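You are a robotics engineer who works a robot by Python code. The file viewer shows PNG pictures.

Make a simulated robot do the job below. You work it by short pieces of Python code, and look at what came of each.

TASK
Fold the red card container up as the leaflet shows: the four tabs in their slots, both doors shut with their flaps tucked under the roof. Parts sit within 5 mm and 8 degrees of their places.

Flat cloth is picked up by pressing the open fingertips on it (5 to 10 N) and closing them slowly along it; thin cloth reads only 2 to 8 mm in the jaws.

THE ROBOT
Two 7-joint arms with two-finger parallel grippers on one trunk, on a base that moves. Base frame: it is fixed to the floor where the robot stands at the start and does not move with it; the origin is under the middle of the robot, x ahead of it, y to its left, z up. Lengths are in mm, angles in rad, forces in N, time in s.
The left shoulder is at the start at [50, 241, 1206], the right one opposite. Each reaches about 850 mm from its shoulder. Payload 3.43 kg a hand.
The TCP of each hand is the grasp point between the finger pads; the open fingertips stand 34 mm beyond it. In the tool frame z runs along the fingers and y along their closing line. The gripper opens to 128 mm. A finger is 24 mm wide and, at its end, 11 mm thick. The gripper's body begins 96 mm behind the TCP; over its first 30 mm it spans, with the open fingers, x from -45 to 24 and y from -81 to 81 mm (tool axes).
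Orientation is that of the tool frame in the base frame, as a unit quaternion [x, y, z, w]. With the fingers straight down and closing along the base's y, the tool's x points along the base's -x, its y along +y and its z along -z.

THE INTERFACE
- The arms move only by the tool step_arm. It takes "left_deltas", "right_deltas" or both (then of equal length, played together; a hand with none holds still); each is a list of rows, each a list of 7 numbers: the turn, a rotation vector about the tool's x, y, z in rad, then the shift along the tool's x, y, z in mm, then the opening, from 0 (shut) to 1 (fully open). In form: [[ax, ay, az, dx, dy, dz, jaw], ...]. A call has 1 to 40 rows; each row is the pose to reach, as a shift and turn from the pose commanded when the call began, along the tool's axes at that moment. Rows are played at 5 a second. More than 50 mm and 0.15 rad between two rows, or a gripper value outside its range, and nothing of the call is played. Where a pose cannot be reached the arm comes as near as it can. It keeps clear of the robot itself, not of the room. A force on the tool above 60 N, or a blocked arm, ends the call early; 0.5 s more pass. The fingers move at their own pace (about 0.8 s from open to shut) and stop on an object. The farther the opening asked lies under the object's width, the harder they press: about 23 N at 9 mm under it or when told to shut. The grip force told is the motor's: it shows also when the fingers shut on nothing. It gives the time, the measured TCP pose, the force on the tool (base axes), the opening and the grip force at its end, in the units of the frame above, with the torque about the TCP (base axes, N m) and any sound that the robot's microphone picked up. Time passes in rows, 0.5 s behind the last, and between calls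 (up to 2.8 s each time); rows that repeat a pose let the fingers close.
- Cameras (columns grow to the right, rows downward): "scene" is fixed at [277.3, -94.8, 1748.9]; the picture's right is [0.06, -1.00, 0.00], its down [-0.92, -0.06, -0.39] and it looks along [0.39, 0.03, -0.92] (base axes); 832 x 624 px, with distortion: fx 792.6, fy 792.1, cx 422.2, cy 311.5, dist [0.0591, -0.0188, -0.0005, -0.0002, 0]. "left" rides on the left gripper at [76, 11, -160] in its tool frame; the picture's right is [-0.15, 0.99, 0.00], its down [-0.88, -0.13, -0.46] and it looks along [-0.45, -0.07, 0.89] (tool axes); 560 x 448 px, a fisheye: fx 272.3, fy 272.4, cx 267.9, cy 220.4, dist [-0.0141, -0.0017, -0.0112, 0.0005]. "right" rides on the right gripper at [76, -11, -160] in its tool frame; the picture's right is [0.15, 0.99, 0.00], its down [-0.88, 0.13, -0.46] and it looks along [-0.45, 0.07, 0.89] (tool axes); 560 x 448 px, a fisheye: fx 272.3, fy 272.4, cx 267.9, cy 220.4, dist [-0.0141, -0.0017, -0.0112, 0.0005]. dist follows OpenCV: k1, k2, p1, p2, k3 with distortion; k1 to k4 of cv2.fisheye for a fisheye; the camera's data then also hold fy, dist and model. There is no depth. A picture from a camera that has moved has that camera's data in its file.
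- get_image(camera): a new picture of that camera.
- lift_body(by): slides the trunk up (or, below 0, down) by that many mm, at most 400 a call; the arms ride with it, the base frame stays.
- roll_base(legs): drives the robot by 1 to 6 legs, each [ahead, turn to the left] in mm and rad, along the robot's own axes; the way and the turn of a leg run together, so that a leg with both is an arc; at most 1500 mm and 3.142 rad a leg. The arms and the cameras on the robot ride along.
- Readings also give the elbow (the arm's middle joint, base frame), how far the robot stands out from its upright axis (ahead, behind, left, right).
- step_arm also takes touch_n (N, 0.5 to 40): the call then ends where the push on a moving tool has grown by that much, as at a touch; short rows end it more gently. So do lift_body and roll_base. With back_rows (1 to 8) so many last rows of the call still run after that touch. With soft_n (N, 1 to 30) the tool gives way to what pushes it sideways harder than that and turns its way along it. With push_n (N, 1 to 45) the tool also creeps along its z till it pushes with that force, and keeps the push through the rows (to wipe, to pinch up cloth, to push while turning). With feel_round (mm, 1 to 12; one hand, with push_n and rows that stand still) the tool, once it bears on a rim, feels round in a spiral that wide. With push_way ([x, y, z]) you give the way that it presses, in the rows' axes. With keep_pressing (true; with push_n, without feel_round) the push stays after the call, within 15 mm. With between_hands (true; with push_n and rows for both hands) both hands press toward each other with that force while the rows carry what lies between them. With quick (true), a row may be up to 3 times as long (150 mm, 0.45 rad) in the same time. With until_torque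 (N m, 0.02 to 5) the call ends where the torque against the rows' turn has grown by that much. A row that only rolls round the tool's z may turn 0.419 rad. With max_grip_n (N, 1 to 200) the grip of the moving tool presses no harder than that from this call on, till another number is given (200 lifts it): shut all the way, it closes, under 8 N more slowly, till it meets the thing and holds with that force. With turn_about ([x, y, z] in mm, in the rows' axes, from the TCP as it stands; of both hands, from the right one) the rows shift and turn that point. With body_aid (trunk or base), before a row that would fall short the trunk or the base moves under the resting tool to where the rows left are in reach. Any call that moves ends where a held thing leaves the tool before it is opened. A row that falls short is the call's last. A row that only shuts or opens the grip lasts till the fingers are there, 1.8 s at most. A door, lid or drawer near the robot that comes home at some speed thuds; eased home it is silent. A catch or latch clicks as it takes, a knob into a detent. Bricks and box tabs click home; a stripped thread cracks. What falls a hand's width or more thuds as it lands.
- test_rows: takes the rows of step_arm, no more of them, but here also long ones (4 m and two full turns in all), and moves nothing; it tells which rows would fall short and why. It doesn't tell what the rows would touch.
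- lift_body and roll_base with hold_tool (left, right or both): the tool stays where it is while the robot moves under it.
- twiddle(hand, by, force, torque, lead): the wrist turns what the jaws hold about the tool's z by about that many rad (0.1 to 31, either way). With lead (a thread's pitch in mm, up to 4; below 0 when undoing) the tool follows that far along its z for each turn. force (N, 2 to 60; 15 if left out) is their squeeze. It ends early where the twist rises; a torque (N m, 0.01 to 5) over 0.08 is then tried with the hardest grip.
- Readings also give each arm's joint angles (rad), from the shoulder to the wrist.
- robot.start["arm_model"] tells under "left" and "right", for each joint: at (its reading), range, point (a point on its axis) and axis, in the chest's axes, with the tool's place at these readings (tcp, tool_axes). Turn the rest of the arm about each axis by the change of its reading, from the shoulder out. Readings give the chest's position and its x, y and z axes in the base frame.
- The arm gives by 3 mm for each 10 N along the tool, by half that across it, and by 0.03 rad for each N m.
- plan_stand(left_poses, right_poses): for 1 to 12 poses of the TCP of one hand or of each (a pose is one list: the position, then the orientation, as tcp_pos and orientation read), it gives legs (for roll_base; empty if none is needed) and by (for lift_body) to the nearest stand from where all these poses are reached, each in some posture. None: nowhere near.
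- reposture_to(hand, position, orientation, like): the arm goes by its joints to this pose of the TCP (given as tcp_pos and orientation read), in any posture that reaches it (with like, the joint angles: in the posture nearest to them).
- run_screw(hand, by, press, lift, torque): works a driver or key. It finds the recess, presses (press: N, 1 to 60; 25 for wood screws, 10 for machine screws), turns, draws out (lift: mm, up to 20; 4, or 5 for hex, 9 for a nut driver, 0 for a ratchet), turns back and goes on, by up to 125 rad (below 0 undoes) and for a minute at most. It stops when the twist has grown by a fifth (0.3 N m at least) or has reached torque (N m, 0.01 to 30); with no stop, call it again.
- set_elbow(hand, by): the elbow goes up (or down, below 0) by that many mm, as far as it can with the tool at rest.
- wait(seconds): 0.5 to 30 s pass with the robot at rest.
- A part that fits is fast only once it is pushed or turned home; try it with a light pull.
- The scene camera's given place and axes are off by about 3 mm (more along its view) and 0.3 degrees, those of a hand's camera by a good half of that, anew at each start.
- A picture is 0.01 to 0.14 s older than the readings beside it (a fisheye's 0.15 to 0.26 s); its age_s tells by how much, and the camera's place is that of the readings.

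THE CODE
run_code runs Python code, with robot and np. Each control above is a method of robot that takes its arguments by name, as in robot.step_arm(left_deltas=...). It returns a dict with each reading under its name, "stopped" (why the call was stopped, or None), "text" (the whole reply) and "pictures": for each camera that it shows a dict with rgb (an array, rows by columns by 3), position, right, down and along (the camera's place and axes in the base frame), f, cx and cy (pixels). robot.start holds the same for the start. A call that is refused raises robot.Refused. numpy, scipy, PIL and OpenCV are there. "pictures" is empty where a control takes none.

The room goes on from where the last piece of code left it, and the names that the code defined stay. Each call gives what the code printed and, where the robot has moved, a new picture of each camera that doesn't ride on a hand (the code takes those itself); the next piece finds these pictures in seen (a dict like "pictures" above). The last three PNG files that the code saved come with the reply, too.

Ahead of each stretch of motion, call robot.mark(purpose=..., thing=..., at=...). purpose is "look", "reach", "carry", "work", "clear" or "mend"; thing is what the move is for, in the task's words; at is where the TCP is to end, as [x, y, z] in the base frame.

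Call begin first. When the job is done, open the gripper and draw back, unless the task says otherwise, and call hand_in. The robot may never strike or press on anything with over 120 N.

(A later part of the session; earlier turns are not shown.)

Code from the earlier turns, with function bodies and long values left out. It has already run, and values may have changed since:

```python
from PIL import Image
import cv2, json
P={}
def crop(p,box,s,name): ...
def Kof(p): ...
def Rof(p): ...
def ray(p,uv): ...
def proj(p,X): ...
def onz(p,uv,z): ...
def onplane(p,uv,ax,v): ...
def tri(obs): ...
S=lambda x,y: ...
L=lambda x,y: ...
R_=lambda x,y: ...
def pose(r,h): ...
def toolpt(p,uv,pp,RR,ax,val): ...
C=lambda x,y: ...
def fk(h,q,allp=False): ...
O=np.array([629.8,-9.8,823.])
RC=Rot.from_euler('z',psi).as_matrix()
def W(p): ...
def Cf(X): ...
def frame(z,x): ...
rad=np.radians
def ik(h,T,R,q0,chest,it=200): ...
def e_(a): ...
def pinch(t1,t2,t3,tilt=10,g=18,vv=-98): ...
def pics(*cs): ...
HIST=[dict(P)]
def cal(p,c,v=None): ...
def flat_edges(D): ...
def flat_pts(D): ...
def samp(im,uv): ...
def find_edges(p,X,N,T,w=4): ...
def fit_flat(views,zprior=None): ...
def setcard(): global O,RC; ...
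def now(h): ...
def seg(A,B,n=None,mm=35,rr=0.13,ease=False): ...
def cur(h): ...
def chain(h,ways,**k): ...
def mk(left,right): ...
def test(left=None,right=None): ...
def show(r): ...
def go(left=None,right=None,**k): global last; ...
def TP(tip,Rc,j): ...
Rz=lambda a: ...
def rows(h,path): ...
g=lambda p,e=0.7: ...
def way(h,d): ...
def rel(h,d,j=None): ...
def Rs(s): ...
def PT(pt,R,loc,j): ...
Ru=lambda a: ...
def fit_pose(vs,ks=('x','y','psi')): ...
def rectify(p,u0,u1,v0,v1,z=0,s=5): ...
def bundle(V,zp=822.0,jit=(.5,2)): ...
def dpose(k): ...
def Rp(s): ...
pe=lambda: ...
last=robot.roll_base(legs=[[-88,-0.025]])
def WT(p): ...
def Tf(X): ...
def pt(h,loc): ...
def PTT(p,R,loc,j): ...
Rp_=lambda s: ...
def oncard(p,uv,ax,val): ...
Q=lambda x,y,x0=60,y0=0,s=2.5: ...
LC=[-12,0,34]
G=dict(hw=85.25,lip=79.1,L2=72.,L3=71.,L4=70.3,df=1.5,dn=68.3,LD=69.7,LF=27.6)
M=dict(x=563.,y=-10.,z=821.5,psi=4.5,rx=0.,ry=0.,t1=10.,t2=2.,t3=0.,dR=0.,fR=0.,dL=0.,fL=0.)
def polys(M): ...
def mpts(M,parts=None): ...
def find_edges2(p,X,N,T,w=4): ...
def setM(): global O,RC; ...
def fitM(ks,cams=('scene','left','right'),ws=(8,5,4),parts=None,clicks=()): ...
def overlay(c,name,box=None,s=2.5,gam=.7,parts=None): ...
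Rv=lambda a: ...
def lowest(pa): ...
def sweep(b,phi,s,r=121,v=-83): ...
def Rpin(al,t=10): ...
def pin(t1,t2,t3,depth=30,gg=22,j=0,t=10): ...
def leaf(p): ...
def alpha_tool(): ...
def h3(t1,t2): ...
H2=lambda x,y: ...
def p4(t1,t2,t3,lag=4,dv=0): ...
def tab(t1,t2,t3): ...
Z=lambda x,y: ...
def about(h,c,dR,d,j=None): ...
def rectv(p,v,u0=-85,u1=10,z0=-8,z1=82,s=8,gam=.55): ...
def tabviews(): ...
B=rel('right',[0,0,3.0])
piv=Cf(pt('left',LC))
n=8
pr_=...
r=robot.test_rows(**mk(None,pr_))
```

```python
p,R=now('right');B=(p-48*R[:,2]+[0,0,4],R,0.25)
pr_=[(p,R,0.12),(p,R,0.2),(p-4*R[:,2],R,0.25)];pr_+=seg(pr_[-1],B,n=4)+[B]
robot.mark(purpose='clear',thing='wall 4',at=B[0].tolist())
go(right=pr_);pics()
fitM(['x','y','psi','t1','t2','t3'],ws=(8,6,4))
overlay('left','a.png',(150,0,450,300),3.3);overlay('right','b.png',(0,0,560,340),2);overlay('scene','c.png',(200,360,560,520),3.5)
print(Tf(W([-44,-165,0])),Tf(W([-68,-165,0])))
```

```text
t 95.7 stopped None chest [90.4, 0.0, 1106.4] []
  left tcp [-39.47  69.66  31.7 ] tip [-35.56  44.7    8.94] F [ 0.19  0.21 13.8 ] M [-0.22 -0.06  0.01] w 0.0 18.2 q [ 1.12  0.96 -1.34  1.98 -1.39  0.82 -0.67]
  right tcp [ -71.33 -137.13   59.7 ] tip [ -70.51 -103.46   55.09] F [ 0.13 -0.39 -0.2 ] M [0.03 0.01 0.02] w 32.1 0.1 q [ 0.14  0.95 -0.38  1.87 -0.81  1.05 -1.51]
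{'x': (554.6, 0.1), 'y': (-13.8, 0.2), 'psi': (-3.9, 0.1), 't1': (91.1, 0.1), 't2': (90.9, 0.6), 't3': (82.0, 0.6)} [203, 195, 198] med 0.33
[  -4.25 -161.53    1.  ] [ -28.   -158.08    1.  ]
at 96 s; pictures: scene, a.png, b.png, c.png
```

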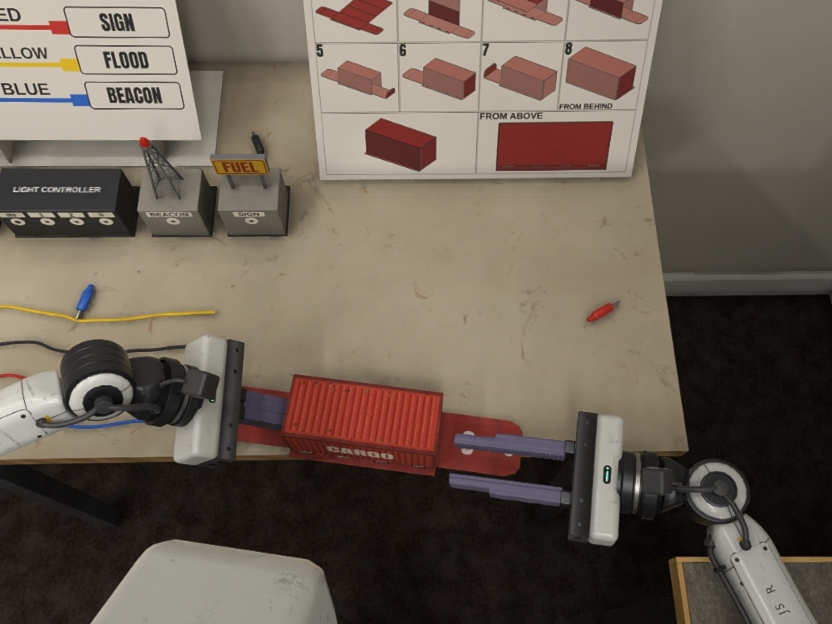

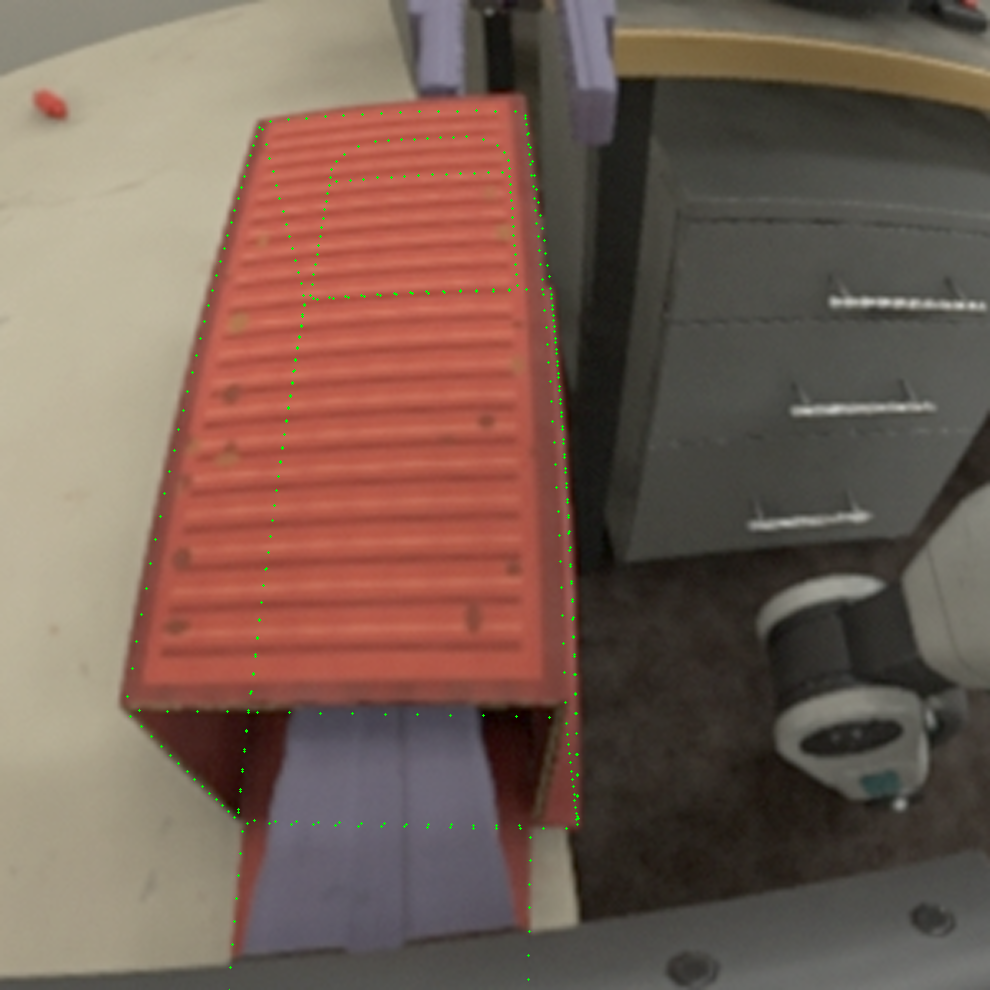

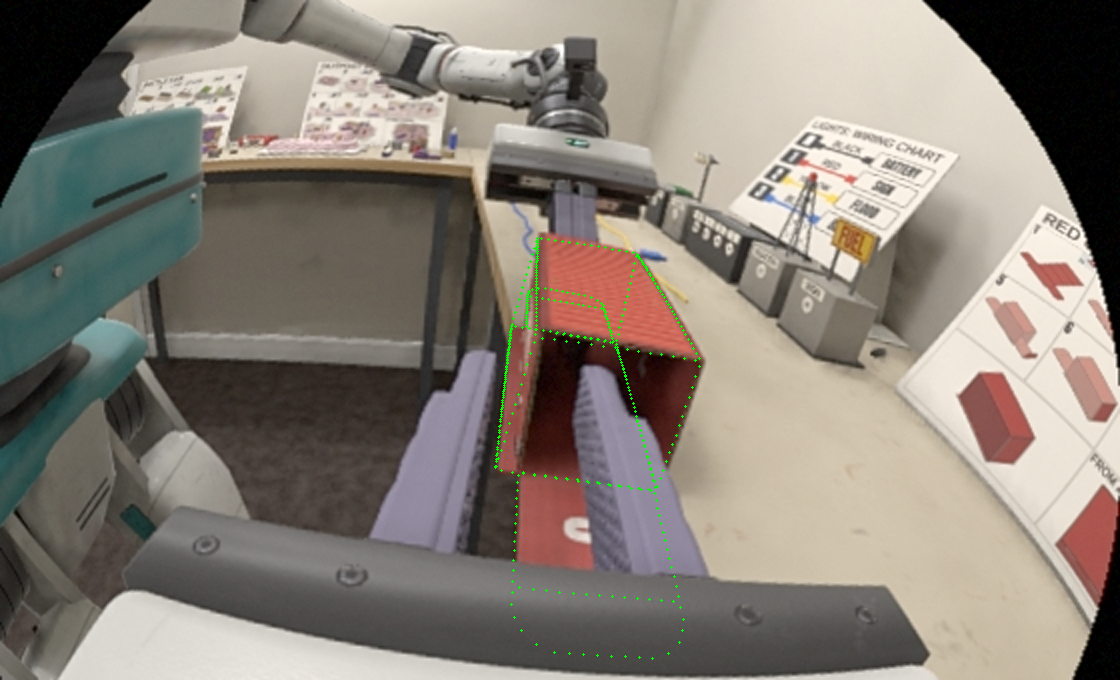

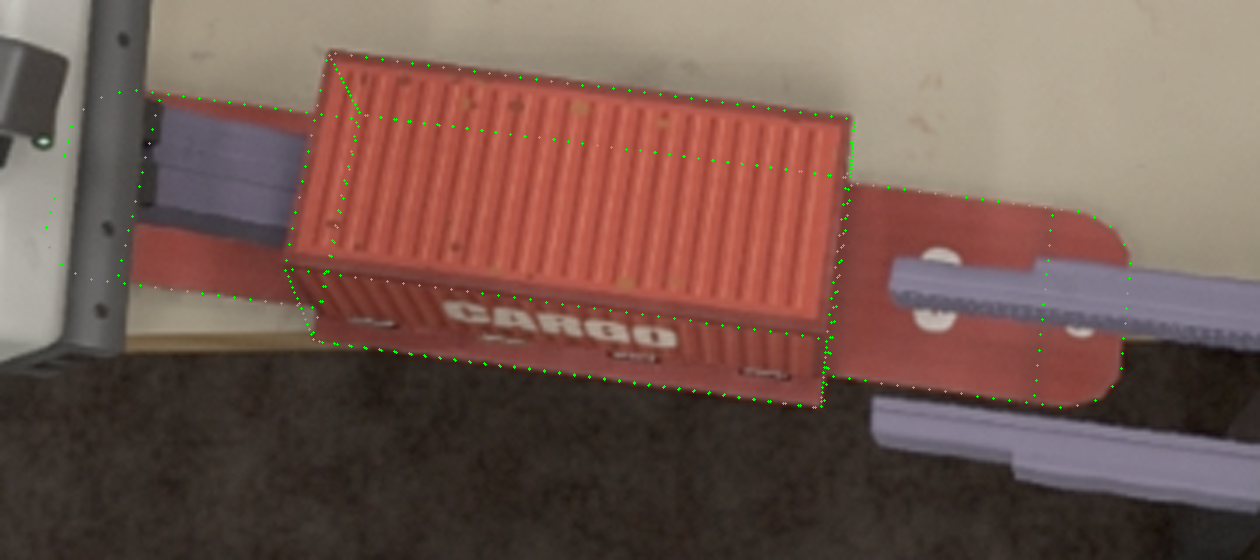

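```python
M.update(t2=180-M['t1'],t3=M['t1'])
HAND={-1:'right',1:'left'}
def Rd(sg,s): return RC@frame([0,-sg*np.sin(rad(s)),-np.cos(rad(s))],[1,0,0])
def DP(sg,u,wz,s,op,which='outer'):
    k={'outer':1,'mid':0,'inner':-1}[which]
    return PT([u,sg*(G['hw']+wz[0]),wz[1]],Rd(sg,s),[0,-sg*k*op/2,34],op/128)
def wz(sg,which):
    h=HAND[sg];k={'outer':1,'mid':0,'inner':-1}[which];q=Cf(pt(h,[0,-sg*k*last[h+'_gripper_width']/2,34]));z=RC.T@now(h)[1][:,2]
    return np.array([q[0],sg*q[1]-G['hw'],q[2],np.degrees(np.arctan2(-sg*z[1],-z[2]))])
E2=lambda a:np.array([np.cos(rad(a)),np.sin(rad(a))])
sg=-1
A=DP(sg,-59,(100,35),50,36);B=DP(sg,-59,(106,6),50,36)
pr_=chain('right',[A],rr=.14)+seg(A,B,n=3)+[B]
print(lowest(pr_))
r=robot.test_rows(**mk(None,pr_));print(r['text'])
if 'every row' in r['text']:
    robot.mark(purpose='reach',thing='flap 5',at=DP(sg,-59,(81,-17),50,36)[0].tolist())
    go(right=pr_);pics();print(wz(sg,'outer'))
    fitM(['x','y','psi'],ws=(5,4))
    overlay('right','b.png',(0,0,560,340),2);overlay('scene','c.png',(200,360,600,520),3.2)
```

```text
[25.53 22.28 20.51 20.28 21.61 24.49 28.89 34.73 41.92 50.35 59.86 70.3  60.63 50.97 41.3  41.3 ]
every row is in reach
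t 99.1 stopped None chest [90.4, 0.0, 1106.4] []
  left tcp [-39.64  69.83  31.7 ] tip [-35.69  44.89   8.94] F [-1.07 -0.47 14.7 ] M [-0.23 -0.01  0.02] w 0.0 18.1 q [ 1.12  0.96 -1.34  1.98 -1.39  0.82 -0.67]
  right tcp [ -58.28 -205.58   41.9 ] tip [ -58.18 -179.75   19.79] F [-0.57  0.96  0.3 ] M [0.01 0.03 0.01] w 35.3 0.1 q [ 0.59  1.25 -0.72  1.94 -1.09  1.11  0.43]
[-58.23 105.98   6.38  49.44]
{'x': (554.6, 0.1), 'y': (-13.5, 0.2), 'psi': (-3.9, 0.1)} [187, 164, 214] med 0.36
at 99 s; pictures: scene, b.png, c.png
```

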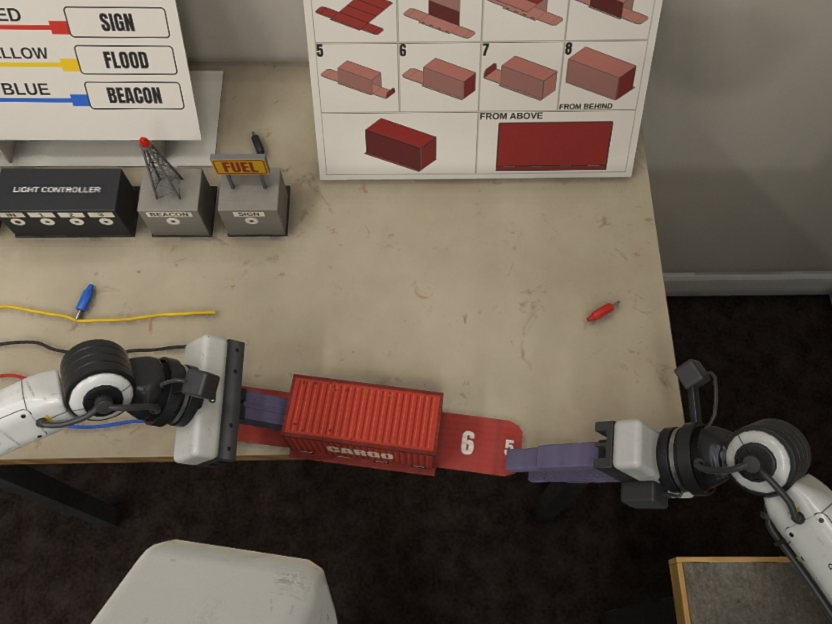

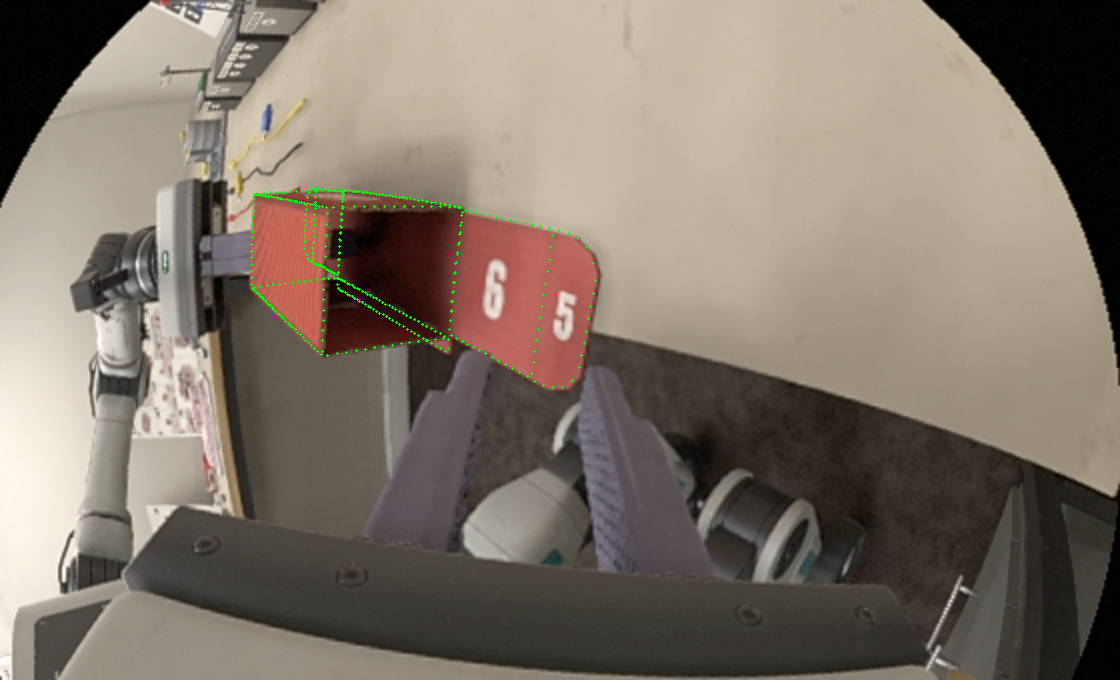

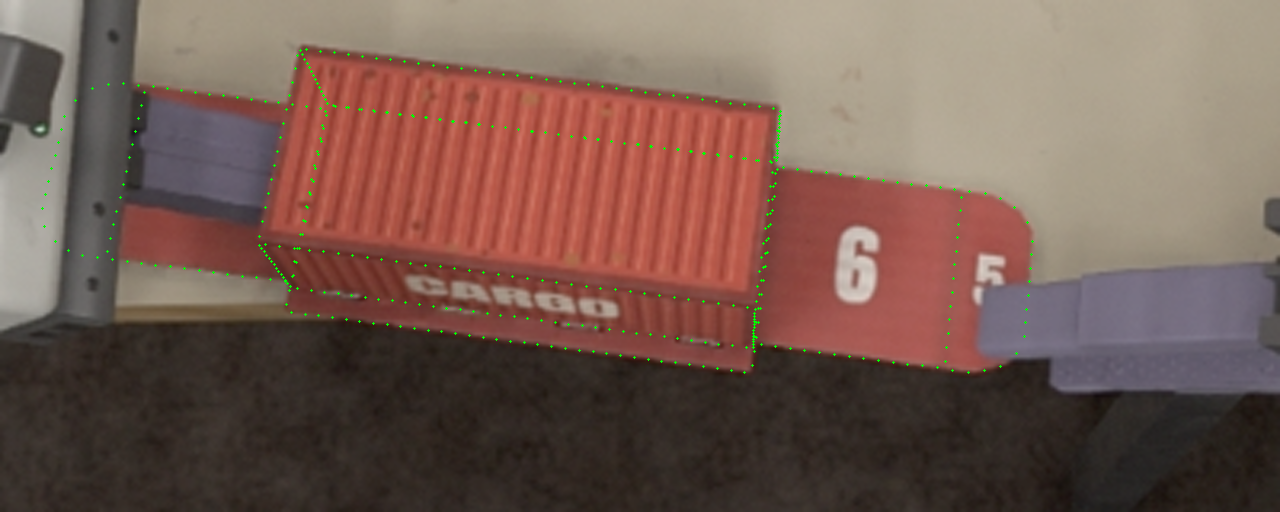

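```python
def under_and_pinch(sg,u0,u1):
    pa=[DP(sg,u0,(104,-3),50,36),DP(sg,u0,(95,-12),50,36),DP(sg,u0,(84,-16),50,36)]
    for t in np.arange(1,8)/7:
        a=-11+(26+11)*t;pa.append(DP(sg,u0+(u1-u0)*max(0,(t-.6)/.4),(85-3.5*t)*E2(a),50+13*t,36-20*t**2))
    C_=DP(sg,u1,81*E2(28),62,0,'mid');return pa+[(C_[0],C_[1],6/128),C_,C_,C_,C_]
def flapfold(sg,u,d,f,a=11.3,op=0): return DP(sg,u,G['LD']*E2(d)+a*E2(d+f),90-d-f,op,'mid')
pr_=under_and_pinch(sg,-59,-50)
ts=np.arange(1,15)/14;fold=[flapfold(sg,-50,28-24*t,116*t) for t in ts]
print(lowest(pr_+fold))
r=robot.test_rows(**mk(None,pr_+fold));print(r['text'])
robot.mark(purpose='reach',thing='flap 5',at=pr_[-1][0].tolist())
if 'every row' in robot.test_rows(**mk(None,pr_))['text']:
    go(right=pr_,max_grip_n=14);pics();print(wz(sg,'mid'))
    M.update(dR=28,fR=0);fitM(['x','y','psi','dR','fR'],ws=(6,4))
    overlay('right','b.png',(0,0,560,340),2);overlay('scene','c.png',(200,360,600,520),3.2)
```

```text
[ 32.3   23.3   19.3   22.17  24.87  27.09  28.76  29.8   30.13  29.7   27.54  27.54  27.54  27.54  27.54  44.35  60.95  77.11  92.58 107.15 120.59 132.71
 143.32 152.26 148.88 135.64 120.75 104.38  86.73]
every row is in reach
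t 103.1 stopped None chest [90.4, 0.0, 1106.4] []
  left tcp [-39.48  69.65  31.7 ] tip [-35.42  44.72   8.94] F [-0.49 -0.23 14.  ] M [-0.23 -0.01  0.  ] w 0.0 18.1 q [ 1.12  0.96 -1.34  1.98 -1.39  0.82 -0.67]
  right tcp [ -50.33 -187.78   54.4 ] tip [ -50.45 -157.67   38.6 ] F [-0.15 -0.71  0.6 ] M [-0.04 -0.01  0.04] w 1.4 13.9 q [ 0.5   1.19 -0.67  1.85 -0.89  1.08  0.24]
[-50.45  72.42  38.6   62.32]
{'x': (554.8, 0.1), 'y': (-13.2, 0.2), 'psi': (-3.7, 0.1), 'dR': (27.5, 0.3), 'fR': (1.3, 1.3)} [181, 183, 179] med 0.32
at 103 s; pictures: scene, b.png, c.png
```

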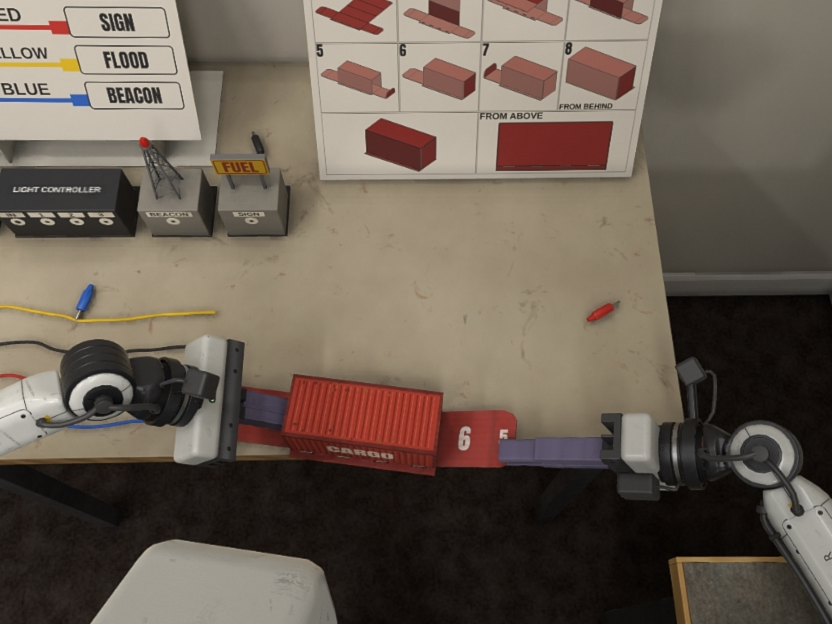

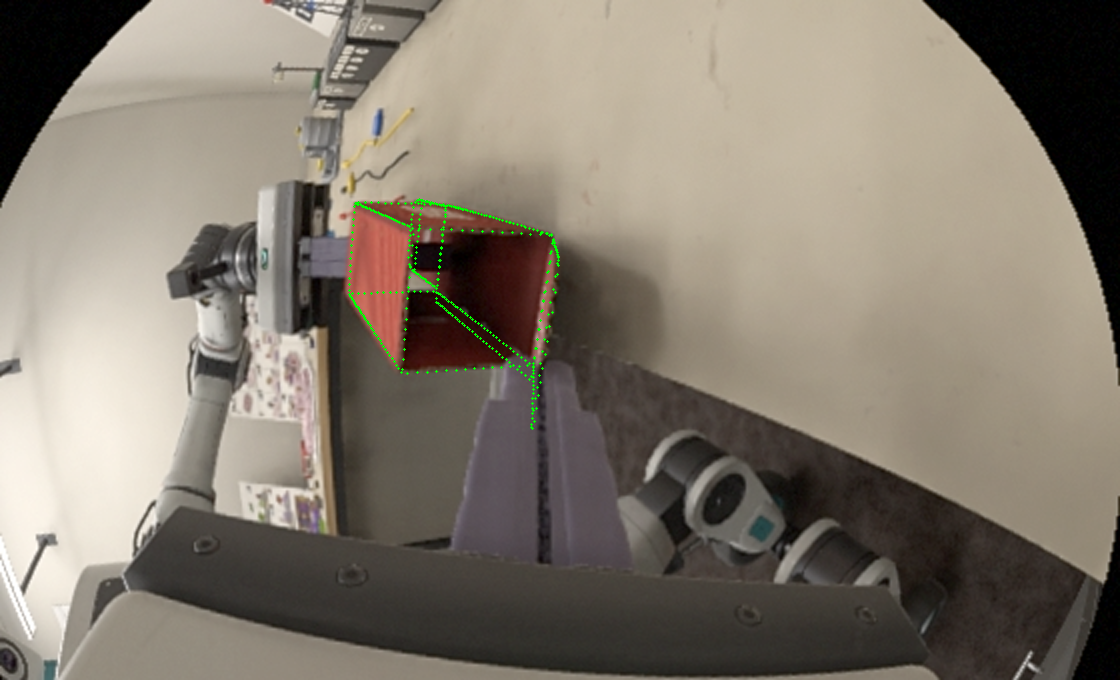

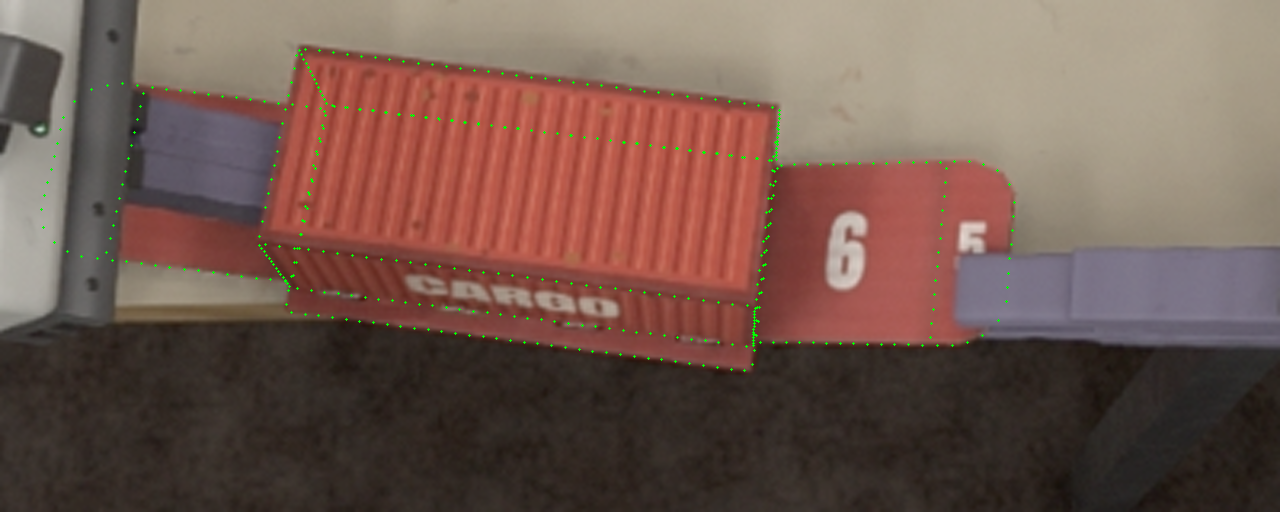

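```python
a_=np.hypot(*wz(sg,'mid')[1:3])-G['LD'];print(a_)
fold=[flapfold(sg,-50.4,27.7-23*t,116*t,a_) for t in ts];fold+=[fold[-1]]
robot.mark(purpose='work',thing='fold flap 5',at=fold[-1][0].tolist())
go(right=fold);pics();print(wz(sg,'mid'))
M.update(dR=5,fR=114);fitM(['x','y','psi','dR','fR'],ws=(6,4))
overlay('right','b.png',(100,50,450,300),3.5);overlay('scene','c.png',(200,330,600,520),3.2)
```

```text
12.507279049430736
t 106.5 stopped None chest [92.1, 1.4, 1105.1] []
  left tcp [-39.78  69.24  31.8 ] tip [-35.79  44.3    9.04] F [-0.89 -0.26 14.6 ] M [-0.26 -0.03 -0.01] w 0.0 18.4 q [ 1.12  0.96 -1.33  1.98 -1.39  0.82 -0.67]
  right tcp [ -51.15 -130.92   47.8 ] tip [ -51.23 -148.3    18.58] F [1.76 0.72 0.4 ] M [ 0.04  0.07 -0.05] w 1.4 14.1 q [ 1.64  0.26 -1.75  1.71 -1.57  1.93  1.48]
[-51.23  63.05  18.58 -30.74]
{'x': (554.6, 0.2), 'y': (-13.8, 0.2), 'psi': (-3.9, 0.1), 'dR': (6.5, 0.8), 'fR': (115.9, 1.4)} [97, 156, 94] med 0.27
at 107 s; pictures: scene, b.png, c.png
```

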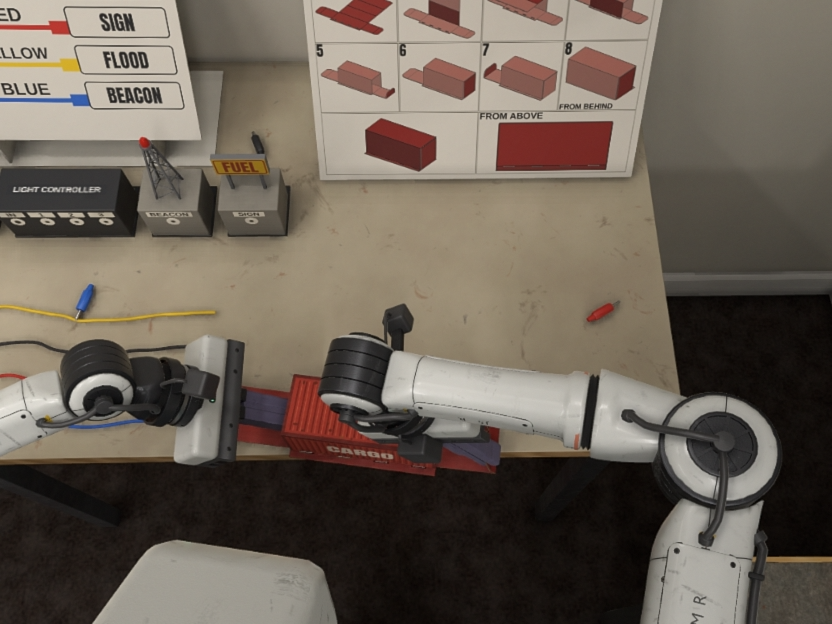

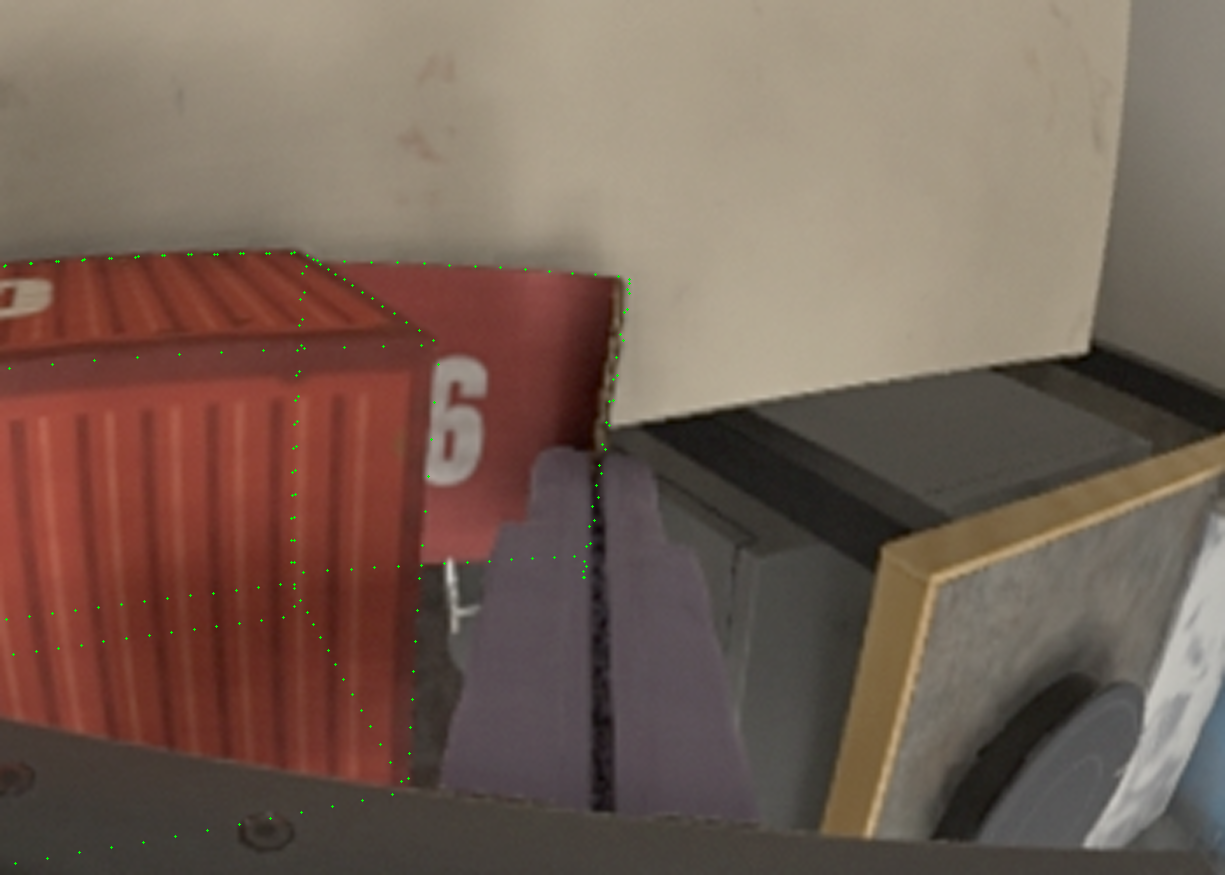

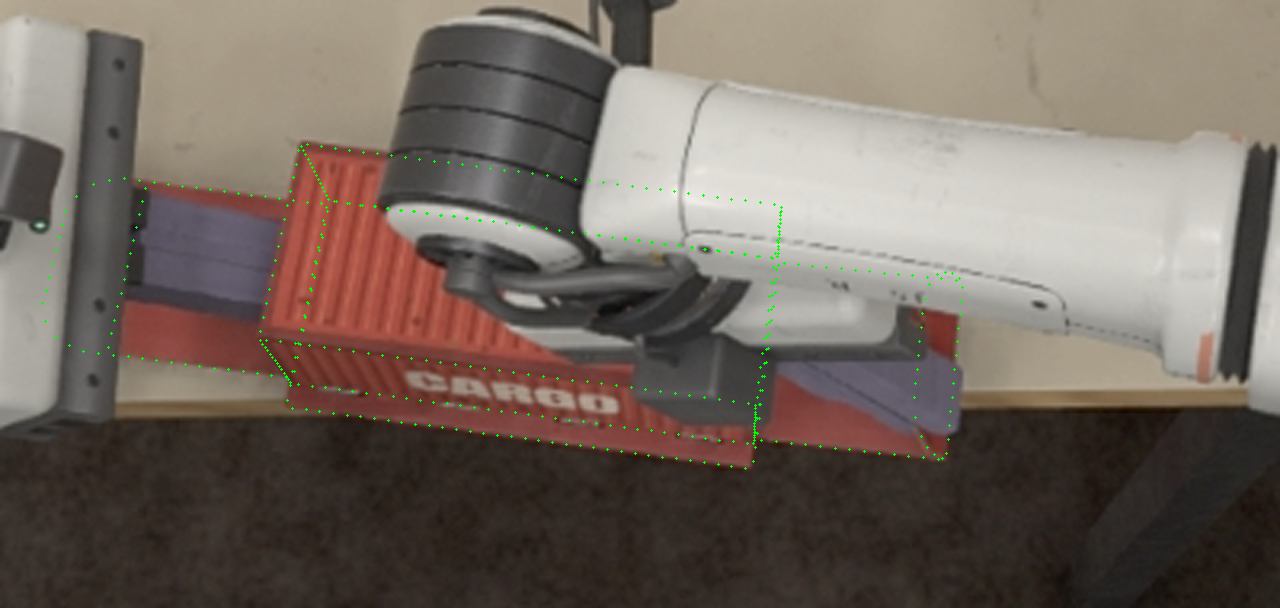

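```python
def letgo(sg,u):
    pa=[flapfold(sg,u,7,107,a_),flapfold(sg,u,8,99,a_,8),flapfold(sg,u,9,91,a_+3,14),flapfold(sg,u,10,83,a_+14,16),flapfold(sg,u,10,76,a_+30,16)]
    A=DP(sg,-40,(96,55),18,14,'mid');B=DP(sg,-35,(104,42),36,12,'inner')
    return pa+seg(pa[-1],A,n=2)+seg(A,B,n=3)+[B]
pr_=letgo(sg,-50.4)
robot.mark(purpose='reach',thing='outer side of flap 5',at=pr_[-1][0].tolist())
go(right=pr_);pics();print(wz(sg,'inner'))
crop(g(P['right']),(100,50,450,300),3.5,'b.png');crop(g(P['scene']),(400,380,600,500),6,'c.png')
```

```text
t 109.0 stopped None chest [91.1, 0.8, 1107.0] []
  left tcp [-39.8   69.65  31.7 ] tip [-35.8   44.68   8.97] F [ 0.1   0.01 15.  ] M [-0.21 -0.03  0.05] w 0.0 18.0 q [ 1.12  0.96 -1.34  1.98 -1.39  0.82 -0.67]
  right tcp [ -34.1  -213.52   65.6 ] tip [ -34.26 -193.42   38.18] F [-0.98 -0.37  0.4 ] M [0.03 0.03 0.01] w 13.4 0.1 q [ 1.43  1.24 -1.5   1.92 -1.12  1.13  0.59]
[-34.29 102.77  42.14  36.25]
at 109 s; pictures: scene, b.png, c.png
```

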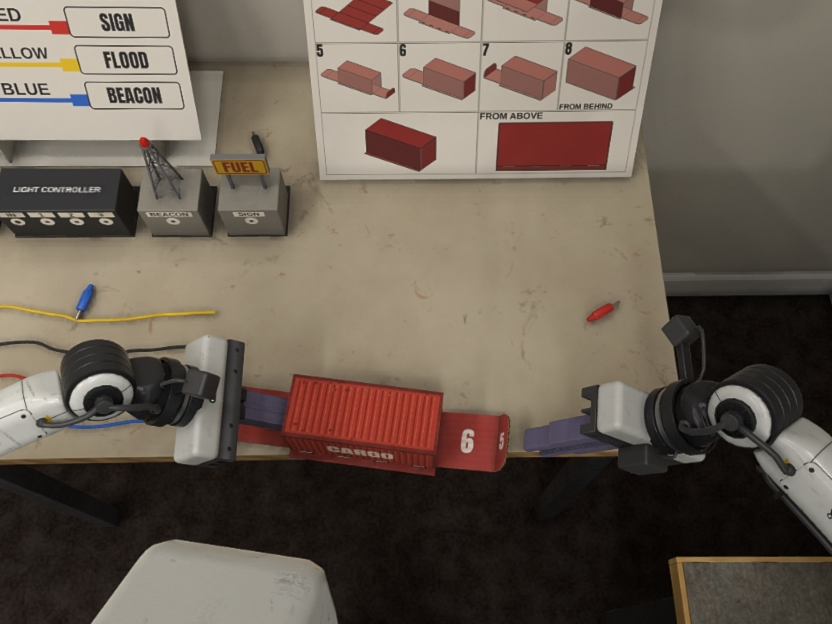

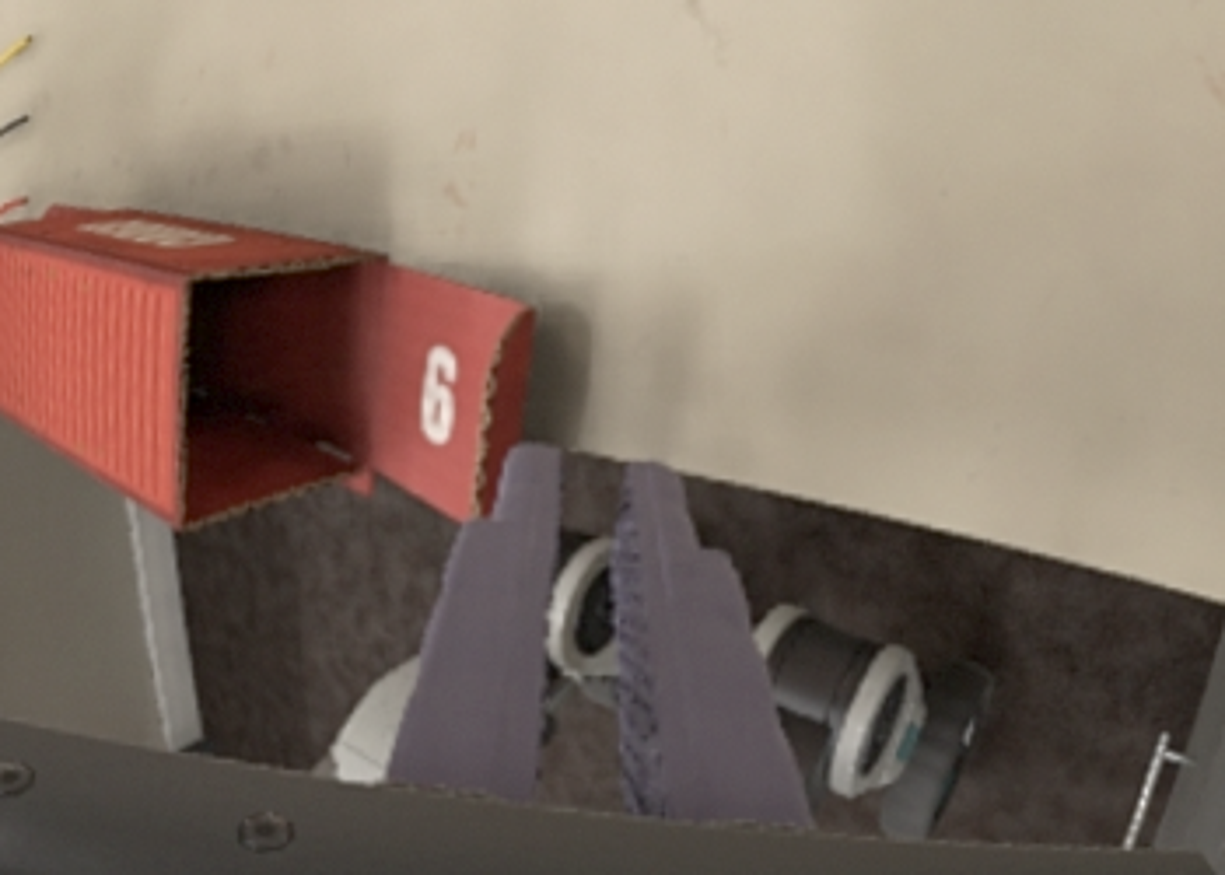

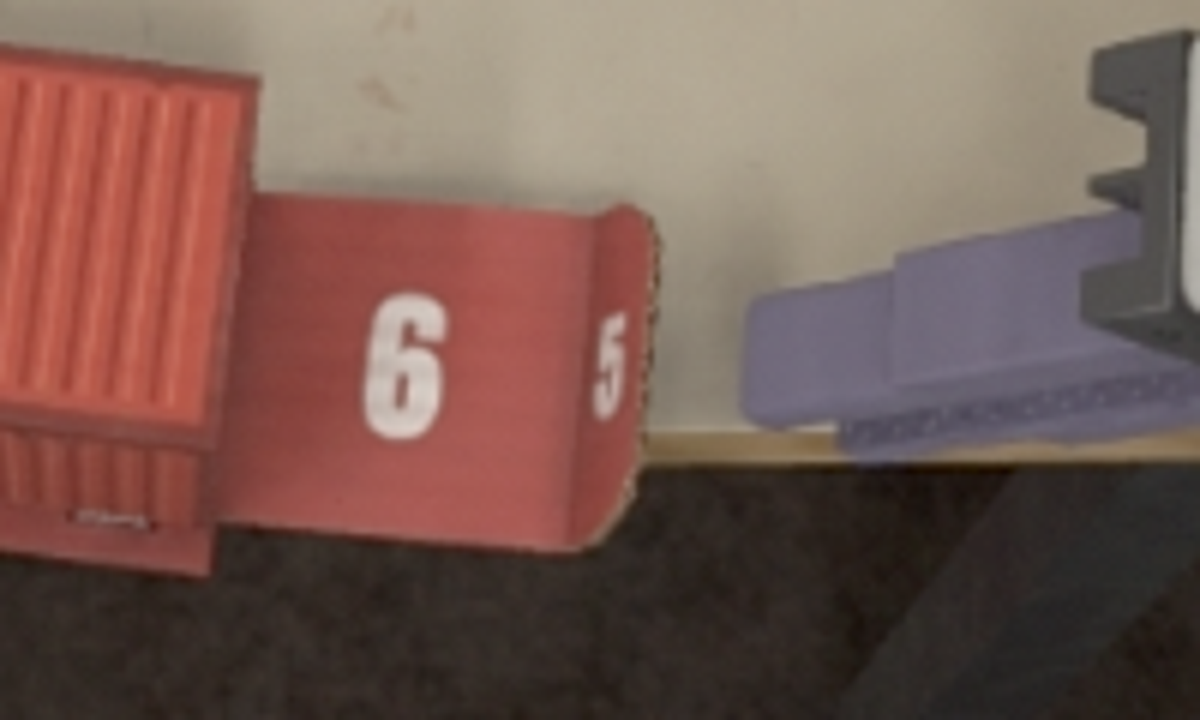

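```python
M.update(dR=9,fR=57);fitM(['x','y','psi','dR','fR'],ws=(6,4),clicks=[('right','fR',0,Q(533,308,100,50,3.5)),('scene','fR',0,Q(594,219,400,380,6)),('scene','fR',1,Q(570,552,400,380,6))])
overlay('right','b.png',(100,50,450,300),3.5);overlay('scene','c.png',(400,380,600,500),6)
def rectu(p,sg,u,w0=-30,w1=110,z0=-8,z1=100,s=7,gam=.6):
    zz,ww=np.meshgrid(np.arange(z1,z0,-1/s),np.arange(w0,w1,1/s),indexing='ij')
    X=O+np.stack([0*ww+u,sg*(G['hw']+ww),zz],-1).reshape(-1,3)@RC.T
    uv=proj(p,X).reshape(*ww.shape,2).astype(np.float32)
    im=cv2.remap(g(p,gam),uv[...,0],uv[...,1],cv2.INTER_CUBIC);k='R' if sg<0 else 'L'
    H=G['LD']*E2(M['d'+k]);T=H+G['LF']*E2(M['d'+k]+M['f'+k])
    for a,b in[((0,0),H),(H,T),((0,0),(0,G['L2'])),((0,G['L2']),(w0,G['L2']))]:
        for t in np.linspace(0,1,12):
            q=np.array(a)*(1-t)+np.array(b)*t;cv2.circle(im,(int((q[0]-w0)*s),int((z1-q[1])*s)),1,(0,255,0),-1)
    return im
Image.fromarray(rectu(cal(P['right'],'right'),-1,-1.5)).save('a.png')
```

```text
{'x': (554.9, 0.1), 'y': (-13.4, 0.2), 'psi': (-3.7, 0.1), 'dR': (9.5, 0.3), 'fR': (59.1, 0.9)} [193, 166, 187] med 0.36
at 109 s; pictures: b.png, c.png, a.png
```

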